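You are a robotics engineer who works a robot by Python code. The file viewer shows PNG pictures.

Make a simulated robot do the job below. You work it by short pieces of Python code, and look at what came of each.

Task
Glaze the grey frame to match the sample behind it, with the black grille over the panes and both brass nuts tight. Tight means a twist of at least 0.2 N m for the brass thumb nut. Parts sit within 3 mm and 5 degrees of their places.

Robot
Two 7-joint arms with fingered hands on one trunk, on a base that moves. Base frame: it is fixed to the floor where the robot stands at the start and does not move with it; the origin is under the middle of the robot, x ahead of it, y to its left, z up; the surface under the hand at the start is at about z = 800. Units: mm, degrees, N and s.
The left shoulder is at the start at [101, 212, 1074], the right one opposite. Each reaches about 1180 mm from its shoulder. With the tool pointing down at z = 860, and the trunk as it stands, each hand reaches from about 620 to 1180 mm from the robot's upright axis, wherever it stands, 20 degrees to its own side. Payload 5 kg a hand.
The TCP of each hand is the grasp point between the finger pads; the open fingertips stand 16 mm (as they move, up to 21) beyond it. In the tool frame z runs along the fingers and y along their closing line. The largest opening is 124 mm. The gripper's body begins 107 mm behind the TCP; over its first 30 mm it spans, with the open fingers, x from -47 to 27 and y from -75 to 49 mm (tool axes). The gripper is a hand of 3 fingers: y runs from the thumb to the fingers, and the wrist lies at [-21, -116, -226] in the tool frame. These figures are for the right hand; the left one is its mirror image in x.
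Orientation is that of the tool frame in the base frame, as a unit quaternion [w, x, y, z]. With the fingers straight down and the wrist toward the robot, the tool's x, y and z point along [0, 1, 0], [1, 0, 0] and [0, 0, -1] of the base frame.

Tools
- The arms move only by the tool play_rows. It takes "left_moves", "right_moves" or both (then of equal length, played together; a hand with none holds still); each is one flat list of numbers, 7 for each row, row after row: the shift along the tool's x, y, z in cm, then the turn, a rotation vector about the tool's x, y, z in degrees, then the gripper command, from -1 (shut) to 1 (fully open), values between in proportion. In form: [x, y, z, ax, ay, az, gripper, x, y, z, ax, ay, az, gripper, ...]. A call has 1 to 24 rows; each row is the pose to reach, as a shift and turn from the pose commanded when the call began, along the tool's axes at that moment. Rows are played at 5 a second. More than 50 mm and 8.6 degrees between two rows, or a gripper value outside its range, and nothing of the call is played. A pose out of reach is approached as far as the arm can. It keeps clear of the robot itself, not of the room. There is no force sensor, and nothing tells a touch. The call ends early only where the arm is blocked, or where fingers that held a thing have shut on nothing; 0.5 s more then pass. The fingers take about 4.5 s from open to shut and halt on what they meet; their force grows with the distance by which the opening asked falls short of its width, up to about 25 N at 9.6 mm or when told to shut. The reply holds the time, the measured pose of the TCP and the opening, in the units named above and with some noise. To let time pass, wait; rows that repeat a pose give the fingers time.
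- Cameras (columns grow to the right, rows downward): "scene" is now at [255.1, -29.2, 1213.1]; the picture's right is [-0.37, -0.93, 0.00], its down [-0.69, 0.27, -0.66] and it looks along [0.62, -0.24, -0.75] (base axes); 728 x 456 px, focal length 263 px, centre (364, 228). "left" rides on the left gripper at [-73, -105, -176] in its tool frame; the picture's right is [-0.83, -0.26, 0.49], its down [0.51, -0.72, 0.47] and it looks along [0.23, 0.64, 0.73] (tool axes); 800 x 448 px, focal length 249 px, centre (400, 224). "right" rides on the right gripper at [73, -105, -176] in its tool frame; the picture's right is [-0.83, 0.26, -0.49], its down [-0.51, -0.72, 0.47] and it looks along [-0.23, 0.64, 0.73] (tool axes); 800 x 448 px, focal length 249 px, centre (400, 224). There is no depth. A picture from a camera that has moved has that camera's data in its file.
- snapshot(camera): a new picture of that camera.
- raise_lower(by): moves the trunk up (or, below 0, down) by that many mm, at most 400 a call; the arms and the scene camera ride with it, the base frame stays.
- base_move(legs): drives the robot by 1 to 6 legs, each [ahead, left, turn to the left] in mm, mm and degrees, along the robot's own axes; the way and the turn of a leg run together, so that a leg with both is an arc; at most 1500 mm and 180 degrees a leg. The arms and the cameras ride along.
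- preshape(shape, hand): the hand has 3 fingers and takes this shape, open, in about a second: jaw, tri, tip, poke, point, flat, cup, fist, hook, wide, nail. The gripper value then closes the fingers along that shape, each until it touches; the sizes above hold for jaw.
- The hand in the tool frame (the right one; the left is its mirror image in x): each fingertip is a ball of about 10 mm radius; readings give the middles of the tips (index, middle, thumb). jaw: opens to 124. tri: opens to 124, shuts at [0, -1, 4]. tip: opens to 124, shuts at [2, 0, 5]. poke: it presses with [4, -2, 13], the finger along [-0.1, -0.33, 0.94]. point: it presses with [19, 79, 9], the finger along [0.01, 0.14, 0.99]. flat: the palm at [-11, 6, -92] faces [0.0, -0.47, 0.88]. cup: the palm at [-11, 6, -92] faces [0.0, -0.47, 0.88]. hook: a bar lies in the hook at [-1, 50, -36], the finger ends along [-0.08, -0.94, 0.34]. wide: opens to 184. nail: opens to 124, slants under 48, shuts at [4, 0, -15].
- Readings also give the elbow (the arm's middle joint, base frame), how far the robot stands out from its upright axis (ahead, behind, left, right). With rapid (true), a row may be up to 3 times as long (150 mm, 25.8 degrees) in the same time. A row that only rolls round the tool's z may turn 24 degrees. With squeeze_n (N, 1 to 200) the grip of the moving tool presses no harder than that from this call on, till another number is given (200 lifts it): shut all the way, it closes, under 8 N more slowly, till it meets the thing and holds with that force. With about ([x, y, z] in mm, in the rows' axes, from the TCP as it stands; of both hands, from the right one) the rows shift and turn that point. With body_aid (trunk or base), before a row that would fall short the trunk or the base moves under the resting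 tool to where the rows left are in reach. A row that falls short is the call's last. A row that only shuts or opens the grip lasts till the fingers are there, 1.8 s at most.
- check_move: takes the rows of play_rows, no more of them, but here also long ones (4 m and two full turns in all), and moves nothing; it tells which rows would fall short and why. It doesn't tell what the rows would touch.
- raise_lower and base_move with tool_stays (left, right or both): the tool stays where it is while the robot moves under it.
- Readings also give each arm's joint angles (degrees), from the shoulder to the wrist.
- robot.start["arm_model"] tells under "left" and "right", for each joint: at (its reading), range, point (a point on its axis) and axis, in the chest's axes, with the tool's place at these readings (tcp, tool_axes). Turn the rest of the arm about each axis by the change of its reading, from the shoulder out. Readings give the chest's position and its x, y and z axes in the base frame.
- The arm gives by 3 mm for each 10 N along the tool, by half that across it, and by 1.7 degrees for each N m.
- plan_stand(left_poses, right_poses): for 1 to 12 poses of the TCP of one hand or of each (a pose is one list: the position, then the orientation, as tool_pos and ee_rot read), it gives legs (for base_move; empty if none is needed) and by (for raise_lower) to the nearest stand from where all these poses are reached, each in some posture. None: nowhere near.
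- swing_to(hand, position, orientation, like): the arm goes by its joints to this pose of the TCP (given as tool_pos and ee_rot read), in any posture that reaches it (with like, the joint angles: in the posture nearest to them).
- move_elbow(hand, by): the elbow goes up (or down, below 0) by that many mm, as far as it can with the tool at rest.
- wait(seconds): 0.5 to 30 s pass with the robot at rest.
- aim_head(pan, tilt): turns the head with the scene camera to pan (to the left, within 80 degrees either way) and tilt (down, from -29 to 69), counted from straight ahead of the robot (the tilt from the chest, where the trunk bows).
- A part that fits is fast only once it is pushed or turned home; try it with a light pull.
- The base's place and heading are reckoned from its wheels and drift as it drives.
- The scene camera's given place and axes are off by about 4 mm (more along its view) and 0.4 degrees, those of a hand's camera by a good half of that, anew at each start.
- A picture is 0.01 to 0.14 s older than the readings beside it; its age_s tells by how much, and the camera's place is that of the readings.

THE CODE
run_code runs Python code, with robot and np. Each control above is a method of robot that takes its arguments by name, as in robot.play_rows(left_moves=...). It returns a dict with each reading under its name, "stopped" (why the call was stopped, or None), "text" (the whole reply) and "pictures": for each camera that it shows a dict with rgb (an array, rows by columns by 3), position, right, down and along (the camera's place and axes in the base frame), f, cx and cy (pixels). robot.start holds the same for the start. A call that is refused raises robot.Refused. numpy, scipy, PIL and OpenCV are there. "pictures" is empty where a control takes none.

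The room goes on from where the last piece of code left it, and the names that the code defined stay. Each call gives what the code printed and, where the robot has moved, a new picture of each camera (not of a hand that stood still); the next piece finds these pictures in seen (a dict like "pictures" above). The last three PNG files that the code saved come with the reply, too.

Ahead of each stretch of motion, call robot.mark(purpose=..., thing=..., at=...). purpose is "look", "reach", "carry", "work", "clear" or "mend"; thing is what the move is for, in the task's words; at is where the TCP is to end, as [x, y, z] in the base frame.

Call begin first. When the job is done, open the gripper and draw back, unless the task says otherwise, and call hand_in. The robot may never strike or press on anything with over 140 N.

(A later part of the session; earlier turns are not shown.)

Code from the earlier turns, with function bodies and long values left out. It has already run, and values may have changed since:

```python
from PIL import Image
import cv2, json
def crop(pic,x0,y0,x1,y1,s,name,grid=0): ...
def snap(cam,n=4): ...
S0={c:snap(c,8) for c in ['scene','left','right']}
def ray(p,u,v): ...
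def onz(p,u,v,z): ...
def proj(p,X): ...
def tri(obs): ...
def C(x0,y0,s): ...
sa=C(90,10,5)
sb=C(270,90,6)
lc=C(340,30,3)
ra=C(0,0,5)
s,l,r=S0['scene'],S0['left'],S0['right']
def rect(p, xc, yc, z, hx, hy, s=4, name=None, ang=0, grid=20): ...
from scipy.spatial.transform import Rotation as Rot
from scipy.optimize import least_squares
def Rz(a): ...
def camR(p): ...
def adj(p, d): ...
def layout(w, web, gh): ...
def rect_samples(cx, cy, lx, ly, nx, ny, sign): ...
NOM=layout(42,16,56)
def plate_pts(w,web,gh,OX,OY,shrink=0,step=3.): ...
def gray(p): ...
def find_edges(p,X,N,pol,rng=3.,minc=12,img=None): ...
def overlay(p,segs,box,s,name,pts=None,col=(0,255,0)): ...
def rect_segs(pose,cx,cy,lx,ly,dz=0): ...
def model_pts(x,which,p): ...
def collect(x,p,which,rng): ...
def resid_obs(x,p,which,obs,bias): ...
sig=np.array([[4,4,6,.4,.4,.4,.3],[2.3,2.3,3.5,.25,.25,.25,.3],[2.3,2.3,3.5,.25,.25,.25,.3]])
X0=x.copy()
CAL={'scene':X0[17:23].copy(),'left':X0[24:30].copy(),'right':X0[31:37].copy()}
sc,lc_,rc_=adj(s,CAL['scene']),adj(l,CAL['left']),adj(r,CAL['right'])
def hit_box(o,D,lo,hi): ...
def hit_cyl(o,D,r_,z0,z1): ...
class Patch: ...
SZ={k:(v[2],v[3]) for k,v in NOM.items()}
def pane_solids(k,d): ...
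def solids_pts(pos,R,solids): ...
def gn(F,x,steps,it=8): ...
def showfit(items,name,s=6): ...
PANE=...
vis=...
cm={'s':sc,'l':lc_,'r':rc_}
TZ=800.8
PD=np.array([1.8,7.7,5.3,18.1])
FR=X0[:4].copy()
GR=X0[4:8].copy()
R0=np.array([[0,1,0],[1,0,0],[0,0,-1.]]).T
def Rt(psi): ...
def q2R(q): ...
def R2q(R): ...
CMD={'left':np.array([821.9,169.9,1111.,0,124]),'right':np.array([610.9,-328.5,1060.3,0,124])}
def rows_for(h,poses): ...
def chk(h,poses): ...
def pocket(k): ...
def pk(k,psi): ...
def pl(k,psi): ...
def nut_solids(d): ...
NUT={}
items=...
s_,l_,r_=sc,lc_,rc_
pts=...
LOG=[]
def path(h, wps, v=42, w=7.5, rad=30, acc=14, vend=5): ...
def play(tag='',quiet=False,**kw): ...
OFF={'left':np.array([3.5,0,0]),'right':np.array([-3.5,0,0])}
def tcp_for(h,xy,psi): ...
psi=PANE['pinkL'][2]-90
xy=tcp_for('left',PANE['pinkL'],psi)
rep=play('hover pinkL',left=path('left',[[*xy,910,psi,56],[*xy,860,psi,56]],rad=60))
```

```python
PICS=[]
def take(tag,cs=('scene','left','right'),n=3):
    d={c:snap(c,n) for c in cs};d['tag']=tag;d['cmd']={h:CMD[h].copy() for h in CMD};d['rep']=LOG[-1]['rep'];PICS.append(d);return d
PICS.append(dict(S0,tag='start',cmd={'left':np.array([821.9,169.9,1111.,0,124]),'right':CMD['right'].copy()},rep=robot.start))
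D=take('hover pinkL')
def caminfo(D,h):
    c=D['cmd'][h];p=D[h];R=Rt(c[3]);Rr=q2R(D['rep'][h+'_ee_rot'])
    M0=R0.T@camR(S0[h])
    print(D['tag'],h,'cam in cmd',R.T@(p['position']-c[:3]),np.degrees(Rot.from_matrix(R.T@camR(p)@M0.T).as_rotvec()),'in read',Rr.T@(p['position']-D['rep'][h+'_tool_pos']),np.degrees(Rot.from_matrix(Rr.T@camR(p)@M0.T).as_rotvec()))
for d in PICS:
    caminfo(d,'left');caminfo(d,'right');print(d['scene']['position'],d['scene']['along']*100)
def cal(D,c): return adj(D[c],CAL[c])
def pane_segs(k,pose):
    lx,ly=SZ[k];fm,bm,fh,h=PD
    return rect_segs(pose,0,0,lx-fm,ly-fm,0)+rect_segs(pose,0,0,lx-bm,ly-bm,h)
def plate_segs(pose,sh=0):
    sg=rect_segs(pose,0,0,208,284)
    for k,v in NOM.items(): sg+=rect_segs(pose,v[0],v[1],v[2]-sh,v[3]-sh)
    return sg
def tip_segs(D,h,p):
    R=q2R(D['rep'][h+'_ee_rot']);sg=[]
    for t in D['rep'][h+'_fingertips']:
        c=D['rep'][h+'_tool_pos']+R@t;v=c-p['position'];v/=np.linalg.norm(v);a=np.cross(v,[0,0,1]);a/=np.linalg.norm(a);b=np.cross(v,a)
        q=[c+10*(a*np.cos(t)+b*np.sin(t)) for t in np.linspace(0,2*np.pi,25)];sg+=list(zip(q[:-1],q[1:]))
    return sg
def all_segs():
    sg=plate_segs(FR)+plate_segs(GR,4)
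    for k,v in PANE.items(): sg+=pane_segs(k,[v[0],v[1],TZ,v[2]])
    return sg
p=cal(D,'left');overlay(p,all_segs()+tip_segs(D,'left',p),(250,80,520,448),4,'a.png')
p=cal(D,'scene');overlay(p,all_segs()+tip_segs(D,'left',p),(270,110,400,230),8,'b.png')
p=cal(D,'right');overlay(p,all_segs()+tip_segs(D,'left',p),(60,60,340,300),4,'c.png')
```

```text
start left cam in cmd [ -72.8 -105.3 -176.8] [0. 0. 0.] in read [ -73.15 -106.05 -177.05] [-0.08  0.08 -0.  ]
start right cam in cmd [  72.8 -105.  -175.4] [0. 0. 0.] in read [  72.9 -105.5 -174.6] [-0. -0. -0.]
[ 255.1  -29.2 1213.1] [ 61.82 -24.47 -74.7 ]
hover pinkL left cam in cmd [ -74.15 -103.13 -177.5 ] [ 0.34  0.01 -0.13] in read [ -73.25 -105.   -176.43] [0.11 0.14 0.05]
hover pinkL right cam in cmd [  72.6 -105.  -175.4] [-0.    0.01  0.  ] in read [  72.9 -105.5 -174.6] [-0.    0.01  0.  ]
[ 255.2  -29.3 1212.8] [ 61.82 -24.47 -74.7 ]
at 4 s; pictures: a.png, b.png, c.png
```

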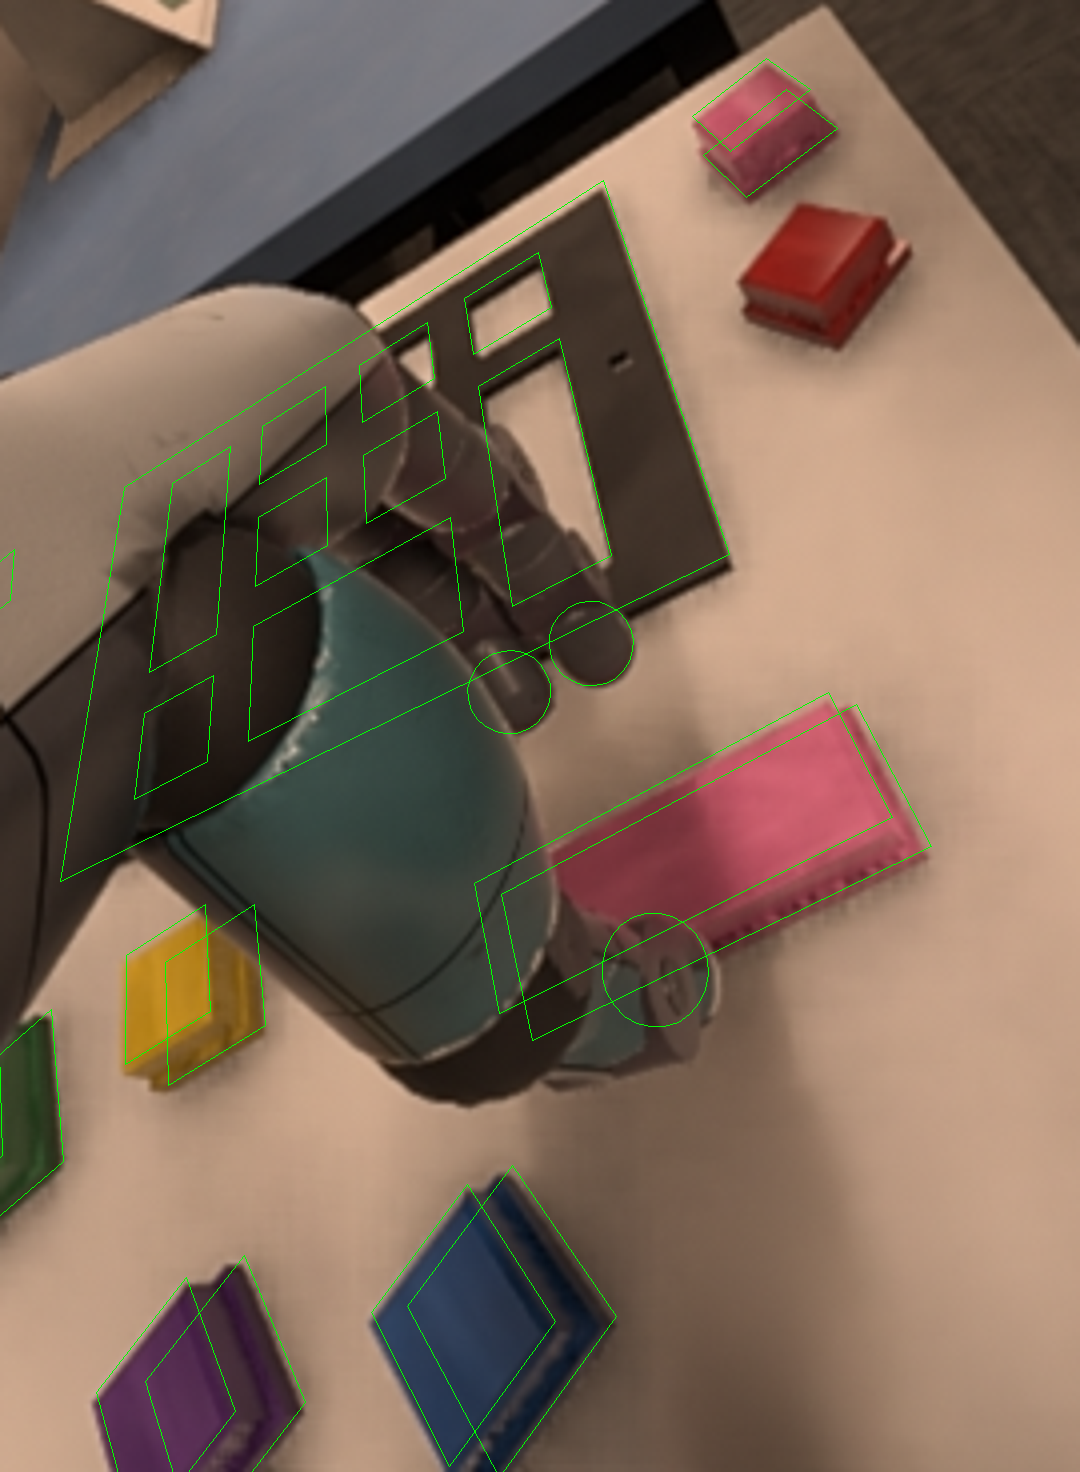

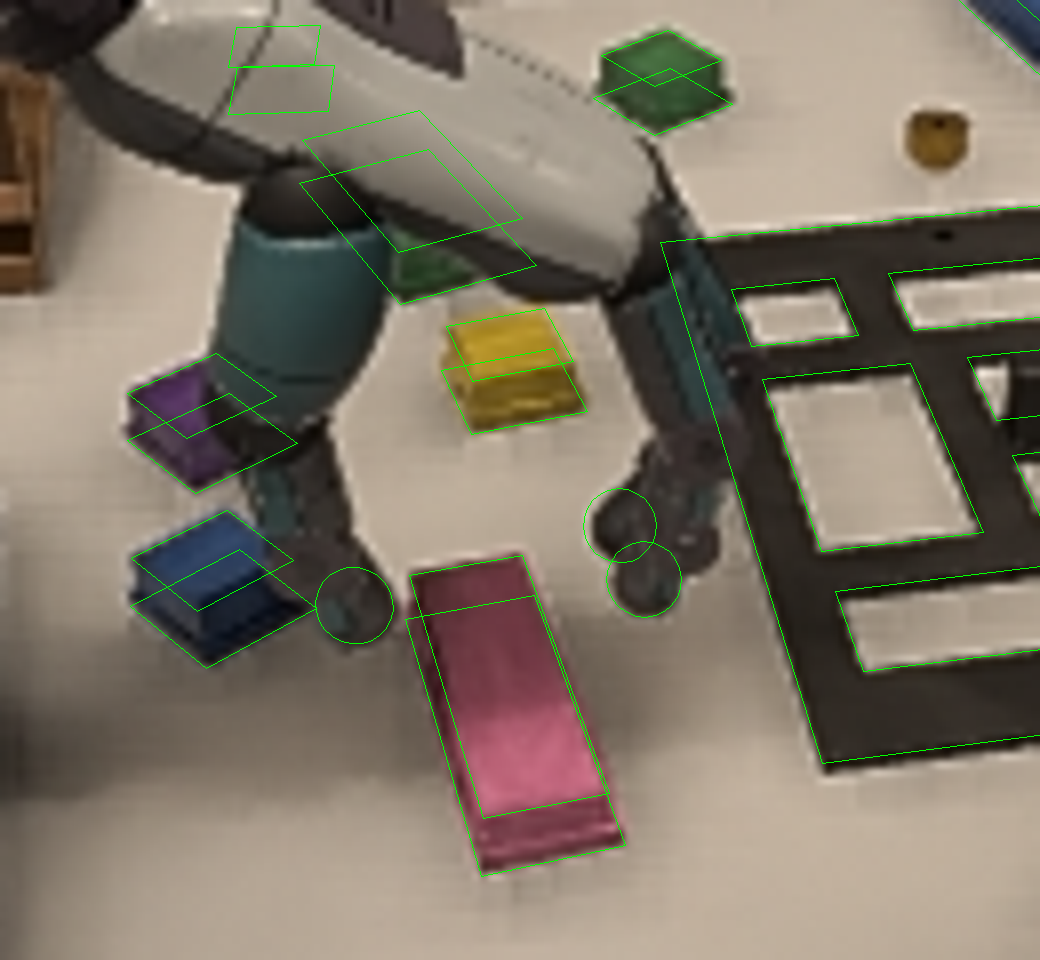

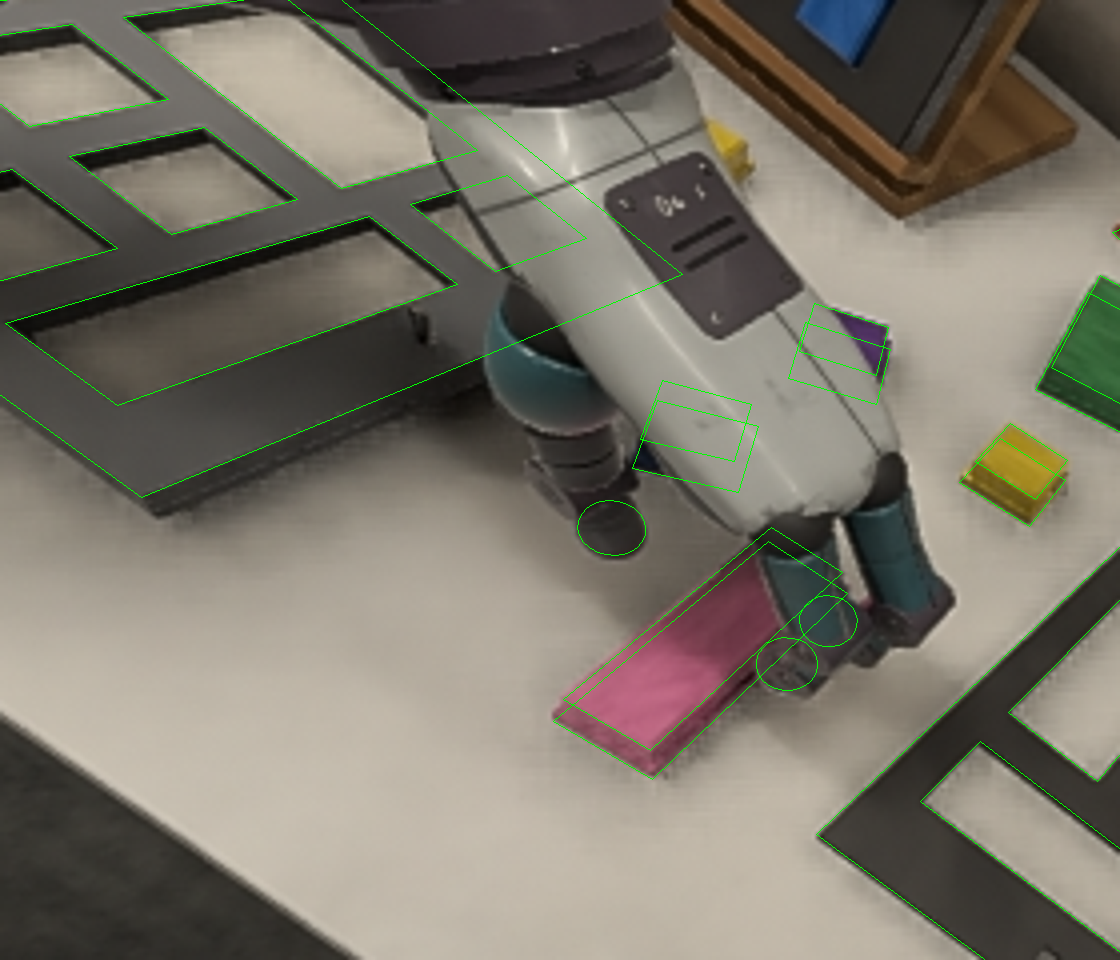

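```python
def pane_pix(p,k,mask=None):
    v=PANE[k];so=pane_solids(k,PD)
    pa=Patch(p,solids_pts(np.r_[v[:2],TZ],Rz(v[2]),so),ss=4,m=5,mask=mask)
    w,e=gn(lambda x:pa.res(np.r_[x[:2],TZ],Rz(x[2]),so),v,[.4,.4,.8])
    return proj(p,np.r_[w[:2],TZ+9]),w,e
DIM=np.array([42,16,56,208,284,4,7.7,15,4.3])
VIEWS=[]
def xvec(): return np.r_[FR,GR,DIM]
def add_view(D,c,panes,plates,mask=None,rng=2.5):
    p=cal(D,c);V=dict(D=D,c=c,pts={},edges={},d=np.zeros(6),plates=plates,mask=mask)
    for k in panes:
        uv,w,e=pane_pix(p,k,mask);V['pts'][k]=uv;print(D['tag'],c,k,w-PANE[k],round(e,1))
    VIEWS.append(V);re_edges(V,rng);return V
def vcam(V): return adj(cal(V['D'],V['c']),V['d'])
def re_edges(V,rng):
    for wh in V['plates']:
        ob=collect(xvec(),vcam(V),wh,rng);o2=[]
        for idx,fc,e,n,pol in ob:
            keep=np.ones(len(idx),bool) if V['mask'] is None else ~V['mask'][e[:,1].astype(int),e[:,0].astype(int)]
            if 'skip' in V and wh=='f': keep&=~np.isin(NAMES[idx],V['skip'])
            o2.append((idx[keep],fc[keep],e[keep],n[keep],pol))
        V['edges'][wh]=o2
NAMES=plate_pts(42,16,56,208,284)[2]
def polymask(p,*polys):
    M=np.zeros(p['rgb'].shape[:2],np.uint8)
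    for q in polys: cv2.fillPoly(M,[np.array(q,np.int32)],1)
    return M>0
BIAS={'scene':0.,'left':0.,'right':0.}
def BA():
    global FR,GR,DIM,TZ
    ks=list(PANE);cn=['scene','left','right']
    x0=np.r_[FR,GR,DIM[[0,3,4,5,6,7,8]],TZ,np.concatenate([np.r_[CAL[c],BIAS[c]] for c in cn]),np.concatenate([PANE[k][:2] for k in ks]),np.concatenate([V['d'] for V in VIEWS])]
    ng=37+2*len(ks)
    def Fv(x,j):
        V=VIEWS[j];w=x[8];xv=np.r_[x[:8],w,58-w,w+14,x[9:15]];i=16+7*cn.index(V['c']);d=x[ng+6*j:ng+6*j+6]
        p=adj(adj(V['D'][V['c']],x[i:i+6]),d);out=[]
        for wh,o in V['edges'].items():
            e=resid_obs(xv,p,wh,o,x[i+6])/.3;out.append(np.sign(e)*np.sqrt(np.log1p(e*e))*.4)
        for k,uv in V['pts'].items():
            m=37+2*ks.index(k);e=(proj(p,np.r_[x[m:m+2],x[15]+9])-uv)/.3;out.append(np.sign(e)*np.sqrt(np.log1p(e*e))*2)
        out.append(d/np.array([.4,.4,.4,.06,.06,.06]))
        return np.concatenate(out)
    def Fp(x): return np.r_[x[16:37]/sig.ravel(),(x[6]-x[14]-x[15])/.3]
    def F(x): return np.concatenate([Fv(x,j) for j in range(len(VIEWS))]+[Fp(x)])
    def J(x):
        B=[]
        for j in range(len(VIEWS)+1):
            f=(lambda y:Fv(y,j)) if j<len(VIEWS) else Fp
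            f0=f(x);M=np.zeros((len(f0),len(x)))
            if j<len(VIEWS):
                i=16+7*cn.index(VIEWS[j]['c']);ids=list(range(16))+list(range(i,i+7))+[37+2*ks.index(k)+a for k in VIEWS[j]['pts'] for a in(0,1)]+list(range(ng+6*j,ng+6*j+6))
            else: ids=range(37)
            for i in ids:
                y=x.copy();y[i]+=1e-4;M[:,i]=(f(y)-f0)/1e-4
            B.append(M)
        return np.vstack(B)
    so=least_squares(F,x0,J,x_scale='jac',max_nfev=30);x=so.x;sd=np.sqrt(np.diag(np.linalg.pinv(so.jac.T@so.jac)))
    FR=x[:4].copy();GR=x[4:8].copy();DIM=np.r_[x[8],58-x[8],x[8]+14,x[9:15]];TZ=x[15]
    for i,c in enumerate(cn): CAL[c]=x[16+7*i:22+7*i].copy();BIAS[c]=x[22+7*i]
    for i,k in enumerate(ks): PANE[k]=np.r_[x[37+2*i:39+2*i],PANE[k][2]]
    print('FR',FR,'+-',sd[:4],'GR',GR,'DIM',DIM,'TZ %.2f'%TZ);print(x[16:37].reshape(3,7))
    for j,V in enumerate(VIEWS):
        V['d']=x[ng+6*j:ng+6*j+6].copy();p=vcam(V)
        print(V['D']['tag'],V['c'],V['d'],np.array([np.linalg.norm(proj(p,np.r_[PANE[k][:2],TZ+9])-uv) for k,uv in V['pts'].items()]),[(wh,len(e),round(float(np.median(np.abs(e))),2)) for wh,o in V['edges'].items() for e in [resid_obs(xvec(),p,wh,o,BIAS[V['c']])]])
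for c in('scene','left','right'): add_view(PICS[0],c,[k for k in PANE if c[0] in vis[k]],'fg',rng=1.5)
mk=polymask(D['left'],[(0,200),(300,148),(340,153),(385,190),(412,240),(400,254),(383,268),(392,305),(432,312),(432,345),(365,360),(320,325),(285,295),(240,345),(140,448),(0,448)])
V=add_view(D,'left',['blue','pink','pinkL','yellow','purple','greenW'],'g',mk)
BA();re_edges(V,1.5);BA()
```

```text
start scene blue [ 0.34 -0.28 -0.06] 6.0
start scene purple [ 0.37 -0.22  0.11] 6.4
start scene yellow [ 0.08 -0.02  0.28] 6.3
start scene pinkL [ 0.55 -0.72 -0.  ] 5.4
start scene greenW [ 0.25 -0.07 -0.22] 7.0
start scene green [ 0.39 -0.29 -0.12] 4.1
start scene orange [ 0.63 -0.29 -0.54] 11.2
start scene blueL [ 2.15 -1.8  -0.18] 10.3
start scene pink [-0.34  0.39 -0.41] 8.3
start left blue [-0.   -0.03 -0.15] 4.1
start left purple [-0.03  0.09  0.01] 3.9
start left yellow [-0.15  0.12 -0.14] 4.7
start left pinkL [ 0.36  0.2  -0.26] 4.4
start left greenW [-0.29  0.17  0.07] 3.9
start left green [ 0.12 -0.02 -0.01] 4.3
start left orange [ 0.37 -0.26  0.09] 5.0
start left blueL [ 1.32 -1.38 -0.23] 5.7
start right blue [0.06 0.08 0.15] 5.5
start right purple [0.26 0.07 0.22] 5.6
start right yellow [-0.22 -0.11 -0.11] 5.2
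start right pinkL [-0.05 -0.07 -0.05] 5.8
start right greenW [ 0.45 -0.12  0.06] 4.3
start right green [ 0.28 -0.17  0.34] 3.8
start right orange [ 0.79  0.   -0.37] 5.1
start right pink [-0.16  0.29  0.19] 6.3
hover pinkL left blue [0.29 1.96 0.64] 7.7
hover pinkL left pink [1.48 5.42 0.19] 8.0
hover pinkL left pinkL [ 1.29  1.93 -0.9 ] 10.4
hover pinkL left yellow [ 0.35  2.77 -0.17] 5.6
hover pinkL left purple [0.39 2.   0.49] 5.5
hover pinkL left greenW [ 0.3   2.63 -0.56] 7.5
FR [777.99 150.56 815.85 -10.78] +- [0.53 0.66 1.88 0.15] GR [ 771.71 -334.77  803.15   79.4 ] DIM [ 41.85  16.15  55.85 207.8  283.91   3.91   7.58  14.46   4.31] TZ 799.31
[[-2.11  0.51  1.14  0.09  0.11 -0.24 -0.04]
 [ 0.31 -0.46  3.62  0.2  -0.09  0.05  0.06]
 [ 0.75 -0.25 -2.53 -0.13  0.13 -0.25 -0.03]]
start scene [-0.02  0.    0.01  0.    0.   -0.01] [0.15 0.07 0.03 0.26 0.02 0.02 0.01 0.09 0.01] [('f', 1288, 0.09), ('g', 931, 0.08)]
start left [ 0.1   0.1   0.18 -0.07 -0.03 -0.  ] [0.08 0.07 0.09 0.19 0.16 0.01 0.06 0.02] [('f', 778, 0.11), ('g', 178, 0.06)]
start right [ 0.02 -0.01 -0.03 -0.01  0.01 -0.01] [0.1  0.1  0.09 0.23 0.1  0.02 0.11 0.1 ] [('f', 1108, 0.08), ('g', 943, 0.05)]
hover pinkL left [-0.09 -0.11 -0.13  0.08  0.02  0.  ] [0.12 0.54 0.17 0.14 0.05 0.08] [('g', 222, 0.11)]
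FR [777.99 150.56 815.85 -10.78] +- [0.53 0.66 1.88 0.15] GR [ 771.71 -334.77  803.15   79.4 ] DIM [ 41.85  16.15  55.85 207.8  283.91   3.9    7.57  14.46   4.31] TZ 799.31
[[-2.11  0.51  1.14  0.09  0.12 -0.24 -0.04]
 [ 0.31 -0.46  3.62  0.2  -0.09  0.05  0.06]
 [ 0.75 -0.26 -2.53 -0.13  0.13 -0.25 -0.03]]
start scene [-0.02  0.    0.01  0.    0.   -0.01] [0.15 0.07 0.03 0.26 0.02 0.02 0.01 0.09 0.02] [('f', 1288, 0.09), ('g', 931, 0.08)]
start left [ 0.1   0.1   0.18 -0.07 -0.03 -0.  ] [0.08 0.07 0.09 0.19 0.16 0.01 0.06 0.02] [('f', 778, 0.11), ('g', 178, 0.06)]
start right [ 0.02 -0.01 -0.03 -0.01  0.01 -0.01] [0.1  0.1  0.09 0.23 0.1  0.02 0.11 0.1 ] [('f', 1108, 0.08), ('g', 943, 0.05)]
hover pinkL left [-0.09 -0.11 -0.13  0.08  0.02  0.  ] [0.12 0.53 0.17 0.14 0.04 0.08] [('g', 222, 0.11)]
at 4 s; pictures: none, as the robot has not moved
```

```python
ZG=818.
psi=PANE['pinkL'][2]-90.1;xy=tcp_for('left',PANE['pinkL'],psi)+[.5,.3]
ps=path('left',[[*xy,ZG,psi,50]])
rep=play('grasp pinkL',left=ps+[[*xy,ZG,psi,24]],squeeze_n=14)
D=take('grasp pinkL');caminfo(D,'left')
def look(D,h,ctr,extra=[],cs=('scene','left','right'),half=75,name='a.png',px=620,base=True):
    ims=[]
    for c in cs:
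        p=D.get(c+'_fit') or cal(D,c)
        if (np.array(ctr)-p['position'])@p['along']<20: continue
        uv=proj(p,np.array(ctr));hw=int(half*p['f']/((np.array(ctr)-p['position'])@p['along']))
        x0,y0=int(uv[0]-hw),int(uv[1]-hw)
        ims.append(np.array(overlay(p,(all_segs() if base else [])+(tip_segs(D,h,p) if h else [])+extra,(x0,y0,x0+2*hw,y0+2*hw),px/(2*hw)+1e-6,None))[:px,:px])
    Image.fromarray(np.hstack(ims)).save(name)
look(D,'left',CMD['left'][:3])
```

```text
1 grasp pinkL left t 6.4 cmd [ 699.19 -129.15  818.    -94.87   24.  ] err [-0.99  1.25  0.5 ] [ 0.11 -0.    0.28] w 30.9 [[-8.6, 25.6, 5.6], [15.0, 26.3, 5.2], [0.6, -26.4, 2.5]] [98.1, 18.0, -54.9, 96.1, 81.2, -83.2, -28.3]
grasp pinkL left cam in cmd [ -73.08 -105.22 -178.  ] [ 0.21  0.03 -0.29] in read [ -71.49 -104.77 -177.29] [ 0.1   0.03 -0.01]
at 6 s; pictures: scene, left, a.png
```

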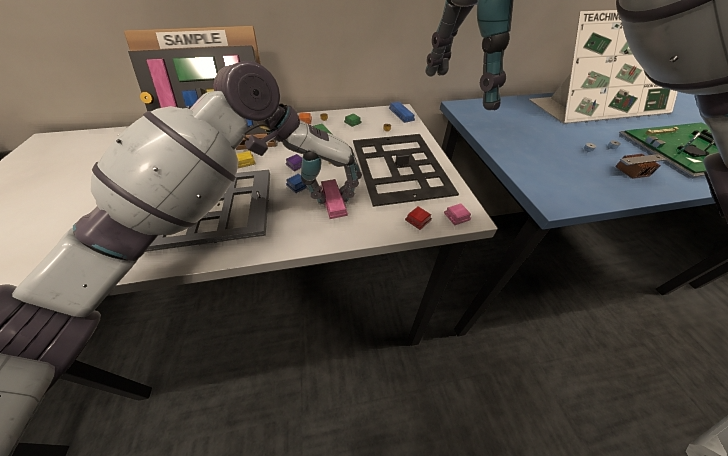

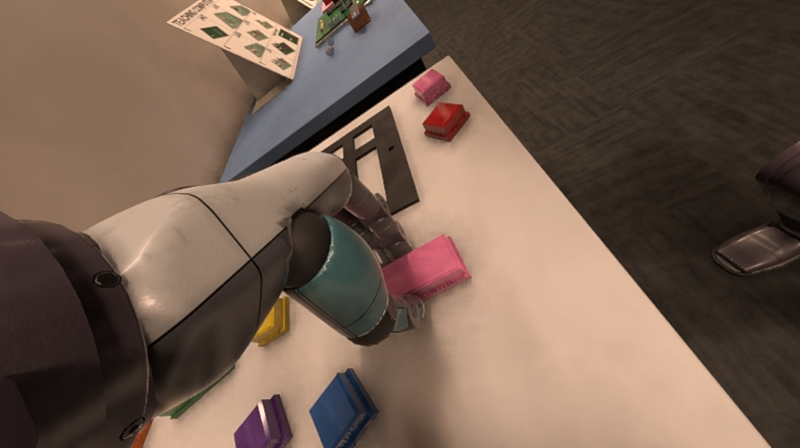

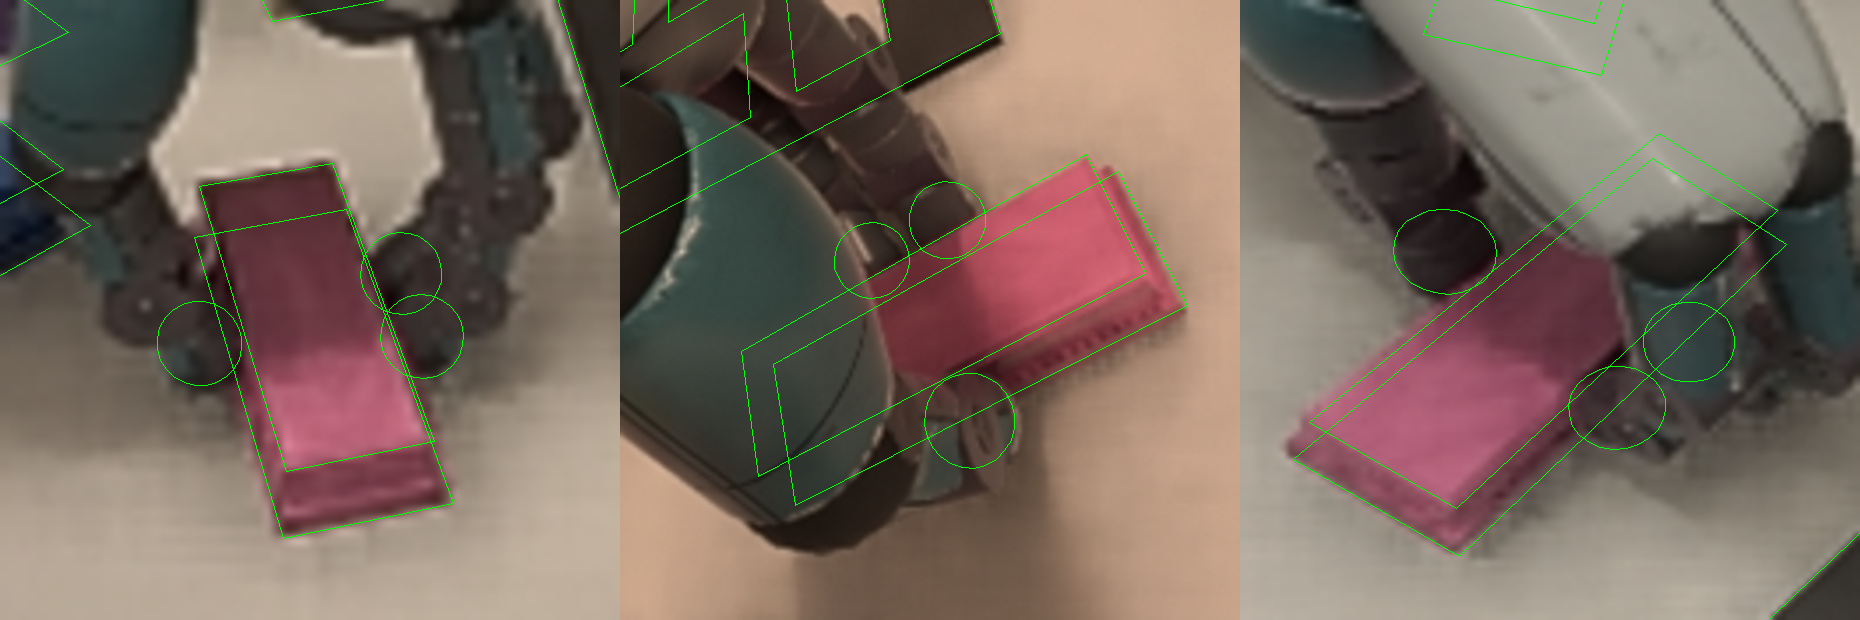

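```python
def _res(S,pos,R,solids,show=False,lumw=.5):
    B=S.basis(pos,R,solids);A=B[S.M].astype(float);Y=S.img[S.M];n=A.shape[1]
    top=A[:,1:].sum(1)>.9;c0=Y[top].mean(0) if top.any() else Y.mean(0)
    lam=.5;col=np.linalg.solve(A.T@A+lam*np.eye(n),A.T@Y+lam*np.tile(c0*.85,(n,1)))
    pred=np.zeros_like(S.img)
    for k in range(n):
        if B[...,k].max()<1e-3: continue
        W=(B[...,k].astype(float)**8)*S.M
        base=B@col
        num=cv2.GaussianBlur((S.img-base)*W[...,None],(0,0),3);den=cv2.GaussianBlur(W,(0,0),3)+.03
        pred+=B[...,k,None]*(col[k]+num/den[...,None])
    if show: return np.clip(pred,0,255)*S.M[...,None]
    P_=pred[S.M];e=P_-Y;u=P_/(np.linalg.norm(P_,axis=1,keepdims=True)+1e-6)
    e-=(1-lumw)*(e*u).sum(1,keepdims=True)*u
    e/=np.sqrt(1+(e*e).sum(1,keepdims=True)/20**2)**.5
    return e.ravel()
Patch.res=_res
def caps_mask(p,caps,grow=1.):
    M=np.zeros(p['rgb'].shape[:2],np.uint8)
    for a,ra,b,rb in caps:
        pts=[]
        for c,r_ in((a,ra),(b,rb)):
            v=c-p['position'];v/=np.linalg.norm(v);e1=np.cross(v,[0.01,0,1]);e1/=np.linalg.norm(e1);e2=np.cross(v,e1)
            pts+=[c+(r_+grow)*(e1*np.cos(t)+e2*np.sin(t)) for t in np.linspace(0,2*np.pi,20)]
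        pts=np.array(pts)
        if ((pts-p['position'])@p['along']).min()<5: continue
        cv2.fillConvexPoly(M,cv2.convexHull(((proj(p,pts)-.5)*16).astype(np.int32)),1,shift=4)
    return M>0
def hand_mask(D,h,c,p=None,grow=1.):
    p=p or cal(D,c);cm_=D['cmd'][h];R=Rt(cm_[3]);m=np.array([-1,1,1]) if h=='left' else np.ones(3)
    T=lambda v:cm_[:3]+R@np.array(v,float);ti=[np.array(t) for t in D['rep'][h+'_fingertips']];caps=[]
    for t in ti[:2]:
        j1=t+[0,14,-12];j2=np.array([t[0],t[1]*.75+32,-36]);j3=np.array([t[0],30,-75])
        caps+=[(T(t),10,T(j1),11),(T(j1),11,T(j2),12),(T(j2),12,T(j3),14)]
    t=ti[2];j1=t+[0,-12,-12];j2=np.array([0,t[1]*.6-32,-42]);j3=np.array([0,-45,-90])
    caps+=[(T(t),10,T(j1),13),(T(j1),13,T(j2),14),(T(j2),16,T(j3),21),(T(m*[-8,25,-80]),30,T(m*[-15,-60,-150]),38),(T(m*[-15,-60,-150]),38,T(m*[-21,-116,-226]),50)]
    M=caps_mask(p,caps[:-2] if c==h else caps,grow)
    if c==h:
        q=np.array([(0,200),(300,148),(340,153),(360,180),(350,215),(320,290),(285,298),(240,348),(140,448),(0,448)])
        if h=='right': q[:,0]=800-q[:,0]
        M|=polymask(p,q)
    return M
def Rv(v): return Rot.from_rotvec(np.radians(v)).as_matrix()
def fit6(D,h,so,pos,R,cs,prior=(3,3,3,3,3,3),name='a.png',grow=1.,wts=None,s=5):
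    pas=[]
    for c in cs:
        p=D.get(c+'_fit') or cal(D,c);pas.append(Patch(p,solids_pts(pos,R,so),ss=4,m=5,mask=hand_mask(D,h,c,p,grow)))
    wts=wts or [1]*len(cs)
    F=lambda x:np.concatenate([w*pa.res(pos+x[:3],Rv(x[3:])@R,so) for w,pa in zip(wts,pas)]+[x/np.array(prior)*25])
    x,e=gn(F,np.zeros(6),[.4,.4,.4,1,1,.6],12)
    if name: showfit([(pa,pos+x[:3],Rv(x[3:])@R,so) for pa in pas],name,s)
    print('fit6',cs,x,round(e,2));return pos+x[:3],Rv(x[3:])@R
V=add_view(D,'left',['blue','pink','yellow','purple'],'g',hand_mask(D,'left','left'))
BA();re_edges(V,1.5);BA();D['left_fit']=vcam(V)
k='pinkL';so=pane_solids(k,PD)
pos,R=fit6(D,'left',so,np.r_[PANE[k][:2],TZ],Rz(PANE[k][2]),['left'])
pos,R=fit6(D,'left',so,np.r_[PANE[k][:2],TZ],Rz(PANE[k][2]),['scene','left','right'])
```

```text
grasp pinkL left blue [1.91 0.19 0.22] 3.2
grasp pinkL left pink [ 0.39 -0.47  0.72] 5.2
grasp pinkL left yellow [ 1.75  0.68 -0.36] 5.1
grasp pinkL left purple [ 1.52 -0.34 -0.18] 5.2
FR [778.45 150.39 815.86 -10.79] +- [0.49 0.62 1.88 0.15] GR [ 772.04 -334.85  803.16   79.39] DIM [ 41.83  16.17  55.83 207.77 283.83   3.83   7.54  14.43   4.31] TZ 799.36
[[-2.28  0.26  1.51  0.09  0.12 -0.23 -0.03]
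 [ 0.47 -0.74  4.    0.2  -0.1   0.05  0.05]
 [ 0.77 -0.46 -2.29 -0.13  0.15 -0.24 -0.03]]
start scene [-0.02  0.    0.01  0.    0.   -0.01] [0.11 0.09 0.04 0.25 0.02 0.02 0.01 0.09 0.03] [('f', 1288, 0.09), ('g', 931, 0.08)]
start left [ 0.03  0.04  0.08 -0.05 -0.02  0.01] [0.05 0.12 0.15 0.24 0.18 0.01 0.06 0.02] [('f', 778, 0.11), ('g', 178, 0.06)]
start right [ 0.02 -0.01 -0.03 -0.01  0.01 -0.01] [0.09 0.14 0.13 0.23 0.1  0.01 0.11 0.18] [('f', 1108, 0.08), ('g', 943, 0.05)]
hover pinkL left [-0.45  0.21 -0.31  0.07  0.01  0.01] [0.34 0.44 0.19 0.06 0.07 0.1 ] [('g', 222, 0.1)]
grasp pinkL left [ 0.44 -0.27  0.28 -0.01 -0.   -0.02] [0.31 0.09 0.64 0.69] [('g', 259, 0.07)]
FR [778.45 150.39 815.86 -10.79] +- [0.49 0.62 1.88 0.15] GR [ 772.04 -334.85  803.16   79.39] DIM [ 41.83  16.17  55.83 207.77 283.83   3.83   7.54  14.43   4.31] TZ 799.36
[[-2.28  0.26  1.51  0.09  0.12 -0.23 -0.03]
 [ 0.48 -0.73  4.    0.2  -0.1   0.05  0.05]
 [ 0.77 -0.46 -2.29 -0.13  0.15 -0.24 -0.03]]
start scene [-0.02  0.    0.01  0.    0.   -0.01] [0.11 0.09 0.04 0.25 0.02 0.02 0.01 0.09 0.03] [('f', 1288, 0.09), ('g', 931, 0.08)]
start left [ 0.03  0.04  0.08 -0.05 -0.02  0.01] [0.05 0.12 0.15 0.24 0.18 0.01 0.06 0.02] [('f', 778, 0.11), ('g', 178, 0.06)]
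start right [ 0.02 -0.01 -0.03 -0.01  0.01 -0.01] [0.09 0.14 0.13 0.23 0.1  0.01 0.11 0.18] [('f', 1108, 0.08), ('g', 943, 0.05)]
hover pinkL left [-0.45  0.21 -0.3   0.07  0.01  0.01] [0.34 0.44 0.19 0.06 0.07 0.1 ] [('g', 222, 0.1)]
grasp pinkL left [ 0.44 -0.27  0.28 -0.01 -0.   -0.02] [0.31 0.09 0.64 0.69] [('g', 256, 0.07)]
fit6 ['left'] [-1.1   1.84  1.71 -0.17  1.58 -0.8 ] 2.81
fit6 ['scene', 'left', 'right'] [-0.64  0.71  1.34 -1.25 -0.26 -0.55] 3.37
at 6 s; pictures: a.png
```

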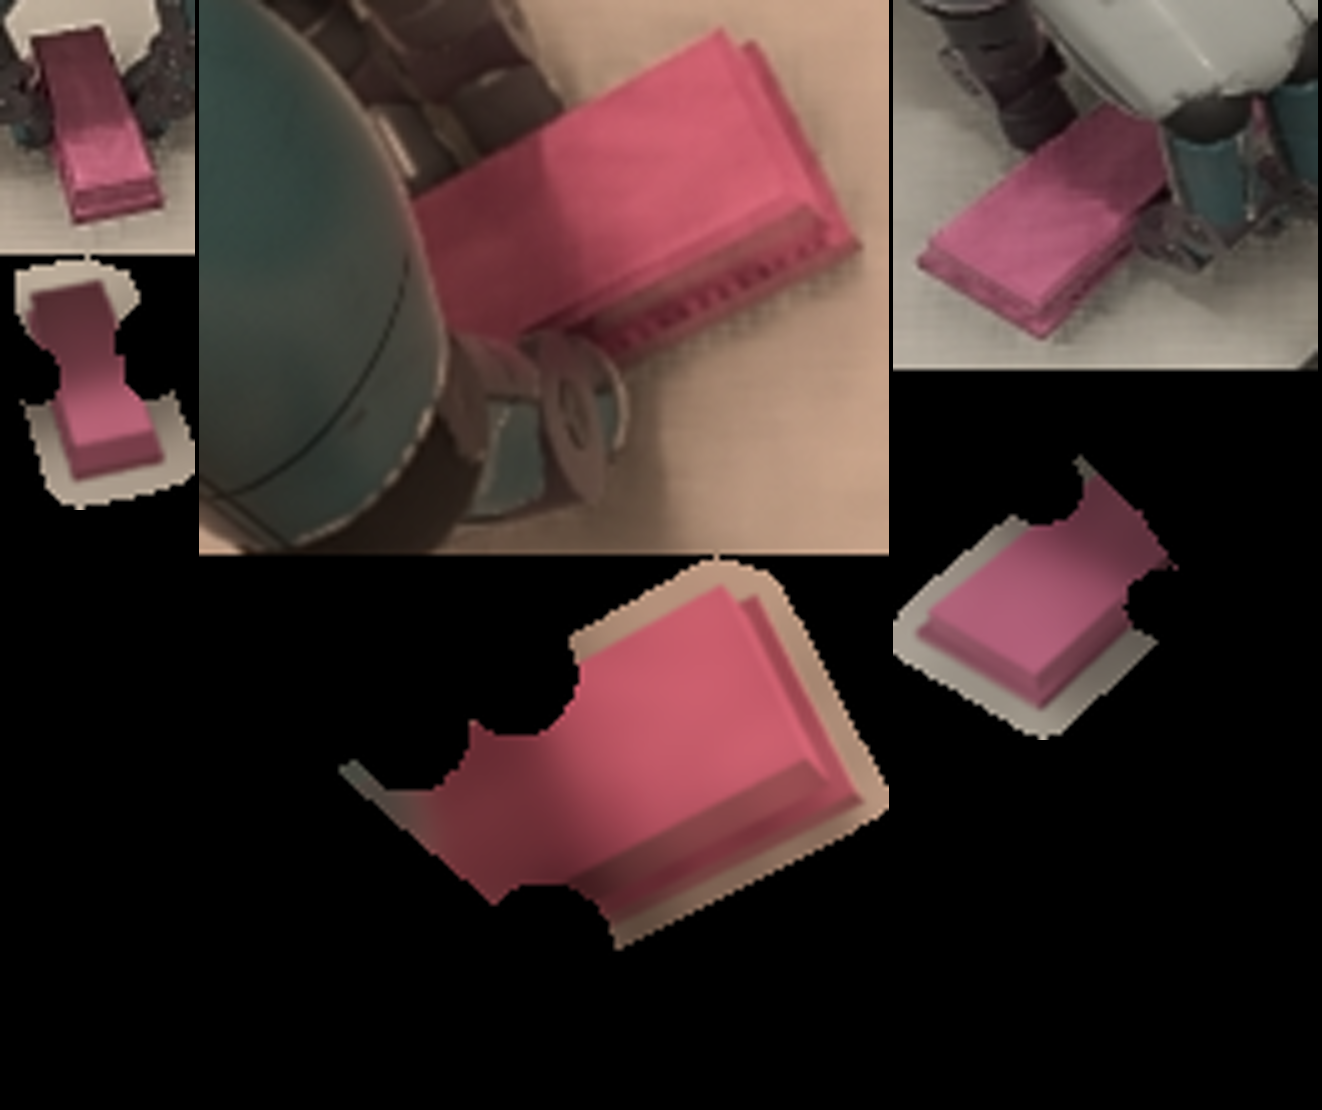

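```python
def yaw_of(R): return np.degrees(np.arctan2(R[1,0],R[0,0]))
def target_for(h,pos,yaw,goal,gyaw,per=180):
    c=CMD[h];dpsi=(gyaw-yaw+per/2)%per-per/2
    return np.r_[np.array(goal)+Rz(dpsi)@(c[:3]-pos),c[3]+dpsi,c[4]]
HELD=dict(cam=camR(D['left_fit']).T@(pos-D['left_fit']['position']),camR=camR(D['left_fit']).T@R,D=D)
tg=target_for('left',pos,yaw_of(R),pocket('pinkL')+[0,0,6],FR[3]);print(tg)
c=CMD['left']
robot.mark(purpose='carry',thing='long pink pane',at=[float(tg[0]),float(tg[1]),float(tg[2]-9)])
rep=play('over pinkL',left=path('left',[[c[0],c[1],885,c[3],c[4]],[tg[0],tg[1],885,tg[3],c[4]],tg],rad=30))
print(rep['left_elbow'])
D=take('over pinkL');caminfo(D,'left')
look(D,'left',CMD['left'][:3],half=100)
```

```text
[ 820.51  230.66  839.16 -100.35   24.  ]
2 over pinkL left t 10.0 cmd [ 820.51  230.66  839.16 -100.35   24.  ] err [ 1.59  0.04 -0.96] [-0.01 -0.11  0.13] w 30.4 [[-8.6, 25.6, 5.6], [15.0, 26.3, 5.2], [0.6, -26.4, 2.5]] [100.5, 37.4, -43.8, 75.5, 97.0, -98.7, -66.5]
[468.2, 482.6, 924.3]
over pinkL left cam in cmd [ -73.11 -105.83 -176.44] [ 0.1   0.08 -0.15] in read [ -74.06 -105.71 -177.53] [ 0.09 -0.03 -0.02]
at 10 s; pictures: scene, left, a.png
```

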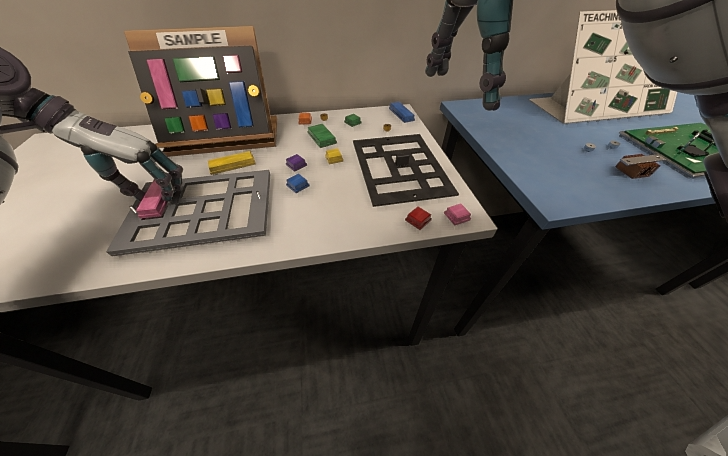

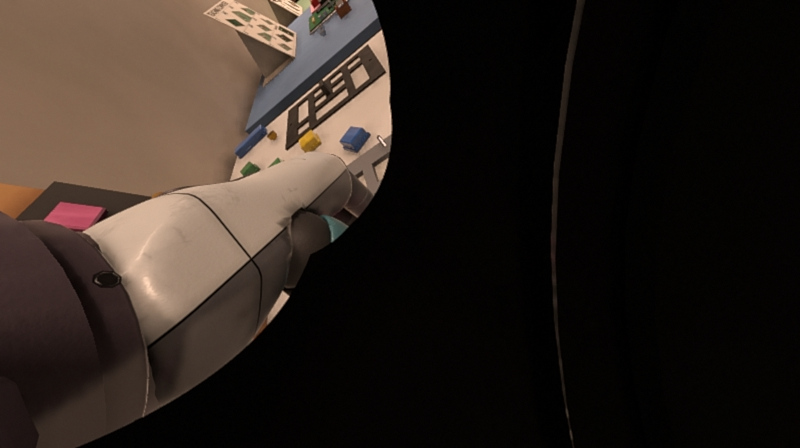

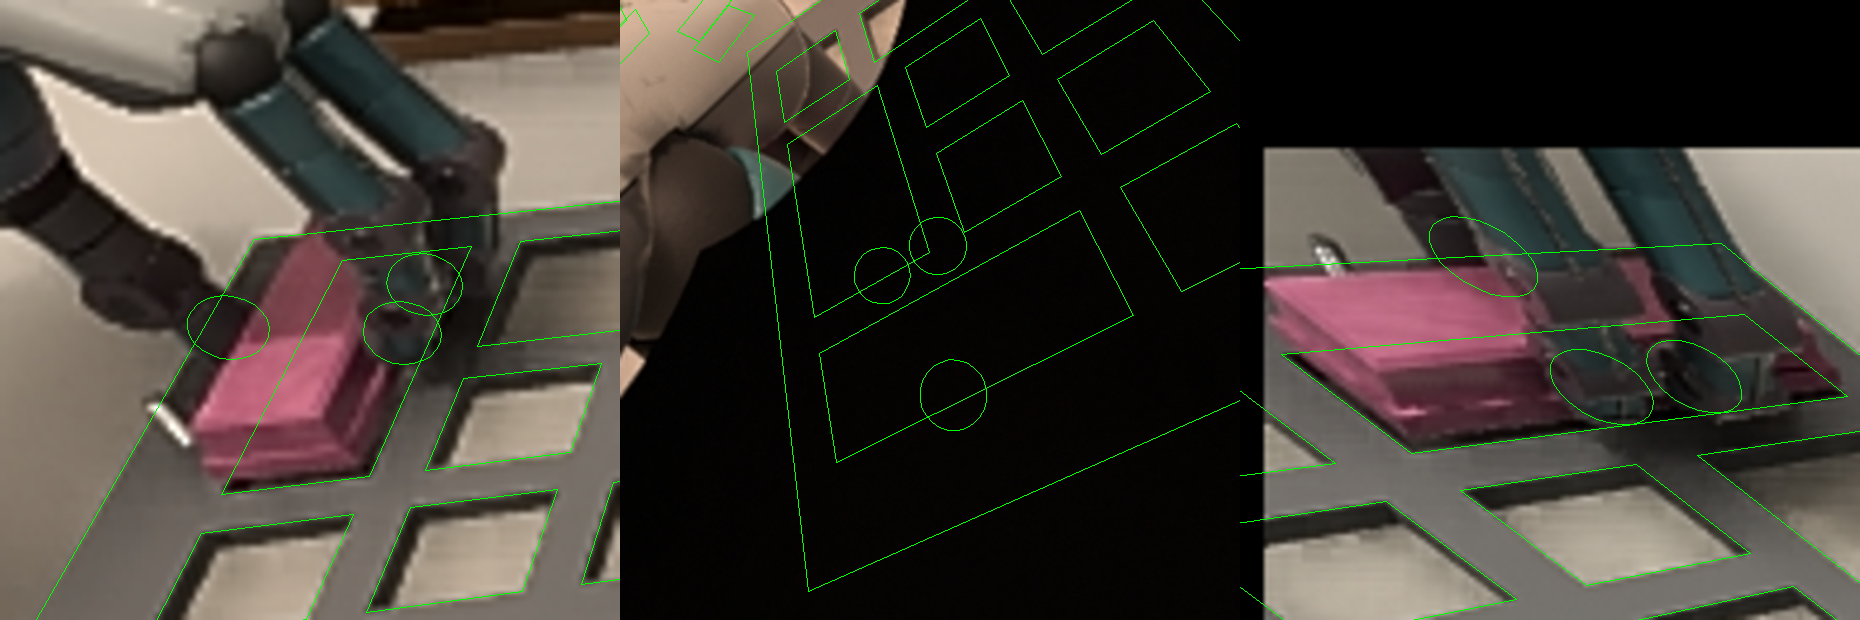

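```python
FILLED=[]
def locate(D,c,h,plates='f',mask=None,skip=(),prior=(1,1,1,.12,.12,.12),panes=(),keep=False):
    if mask is None: mask=hand_mask(D,h,c,grow=3)
    V=dict(D=D,c=c,pts={},edges={},d=np.zeros(6),plates=plates,mask=mask,skip=list(skip)+FILLED)
    for k in panes: V['pts'][k]=pane_pix(cal(D,c),k,mask)[0]
    for rng in(3,1.5,1.2):
        re_edges(V,rng)
        def F(d,raw=False):
            p=adj(cal(D,c),d);e=np.concatenate([np.zeros(0)]+[resid_obs(xvec(),p,wh,o,BIAS[c]) for wh,o in V['edges'].items()])
            e2=np.concatenate([np.zeros(0)]+[proj(p,np.r_[PANE[k][:2],TZ+9])-uv for k,uv in V['pts'].items()])
            if raw: return e,e2
            e=e/.3;e2=e2/.3
            return np.r_[np.sign(e)*np.sqrt(np.log1p(e*e))*.6,np.sign(e2)*np.sqrt(np.log1p(e2*e2))*2.5,d/np.array(prior)]
        V['d']=least_squares(F,V['d'],x_scale='jac').x
    e,e2=F(V['d'],True);print('locate',c,V['d'],len(e),np.median(np.abs(e)).round(2) if len(e) else '',e2)
    D[c+'_fit']=vcam(V);D[c+'_V']=V
    if keep: VIEWS.append(V)
    return V
locate(D,'scene','left','fg',skip=['pinkL']);locate(D,'right','left','fg',skip=['pinkL'])
mk=~polymask(D['left'],[(230,170),(270,60),(380,30),(388,140),(378,185),(362,180),(340,150),(300,150)])
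locate(D,'left','left','fg',mask=mk,panes=['blue','yellow','blueL'])
p=D['left_fit'];pl_=p['position']+camR(p)@HELD['cam'];Rl=camR(p)@HELD['camR']
def rel(k,pos,R): return Rz(FR[3]).T@(pos-pocket(k)),np.degrees(Rot.from_matrix(Rz(FR[3]+90*np.round((yaw_of(R)-FR[3])/90)).T@R).as_rotvec())
print('by left cam',rel('pinkL',pl_,Rl))
pos,R=fit6(D,'left',so,pocket('pinkL')+[0,0,6],Rl,['scene','right'],prior=(3,3,2,2,2,2),s=8)
print(rel('pinkL',pos,R))
```

```text
locate scene [-0.08  0.14 -0.13  0.02  0.01 -0.01] 1996 0.09 []
locate right [-0.07  0.13 -0.29  0.02  0.02 -0.01] 1862 0.06 []
locate left [-0.14  0.71 -0.97 -0.05  0.03 -0.07] 918 0.13 [-0.02  0.09  0.16  0.34 -0.18  0.01]
by left cam (array([0.47, 1.56, 5.32]), array([-1.3 , -0.37, -0.11]))
fit6 ['scene', 'right'] [ 0.83 -1.    0.44  3.44 -2.17 -1.78] 6.87
(array([ 1.  , -0.82,  6.44]), array([ 2.49, -1.83, -1.91]))
at 10 s; pictures: a.png
```

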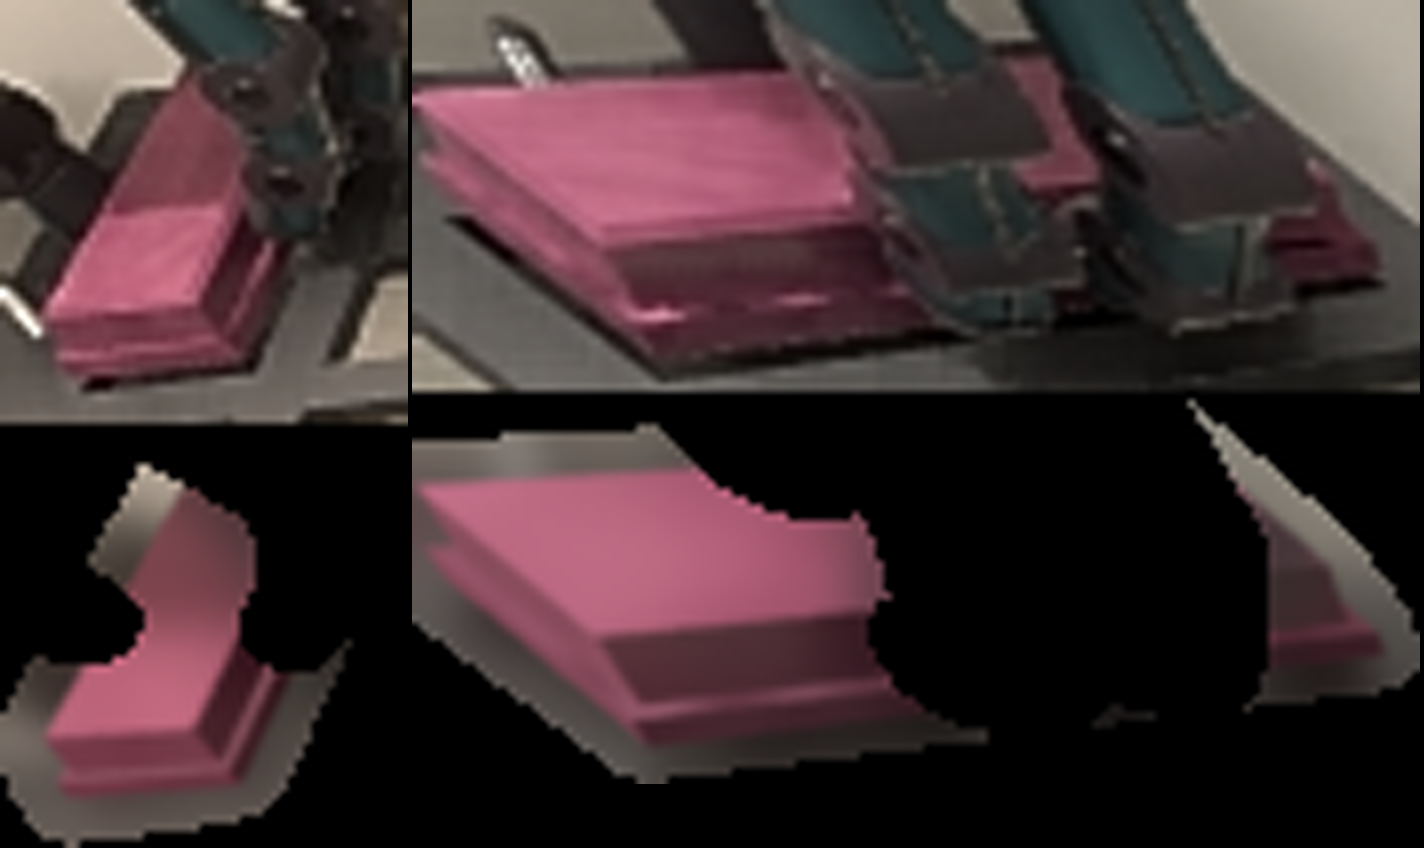

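```python
def box_segs(pos,R,so,p=None):
    sg=[]
    for sd in so:
        if sd[0]=='b':
            lo,hi=np.array(sd[1]),np.array(sd[2]);o=None if p is None else R.T@(p['position']-pos)
            for ax in range(3):
                a,b=[i for i in range(3) if i!=ax]
                for sa_ in(0,1):
                    for sb_ in(0,1):
                        q=np.zeros((2,3));q[0,ax]=lo[ax];q[1,ax]=hi[ax];q[:,a]=(lo,hi)[sa_][a];q[:,b]=(lo,hi)[sb_][b]
                        if o is not None and not((o[a]-q[0,a])*(2*sa_-1)>0 or (o[b]-q[0,b])*(2*sb_-1)>0): continue
                        sg.append(tuple(q@R.T+pos))
        else:
            for z in sd[2:]:
                q=[pos+R@[sd[1]*np.cos(t),sd[1]*np.sin(t),z] for t in np.linspace(0,2*np.pi,33)];sg+=list(zip(q[:-1],q[1:]))
    return sg
def ov(p,pos,R,so,s,m=6,extra=[]):
    uv=proj(p,solids_pts(pos,R,so));a=np.floor(uv.min(0)-m);b=np.ceil(uv.max(0)+m)
    return np.array(overlay(p,box_segs(pos,R,so,p)+extra,(*a,*b),s,None))
def hcat(ims):
    H=max(i.shape[0] for i in ims);return np.hstack([np.pad(i,((0,H-i.shape[0]),(0,4),(0,0))) for i in ims])
def vcat(ims):
    W=max(i.shape[1] for i in ims);return np.vstack([np.pad(i,((0,4),(0,W-i.shape[1]),(0,0))) for i in ims])
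def save(a,n='a.png'): Image.fromarray(a).save(n)
save(vcat([hcat([ov(D[c+'_fit'],a,b,so,10) for c in('scene','right')]) for a,b in((pl_,Rl),(pos,R))]))
```

```text
at 10 s; pictures: a.png
```

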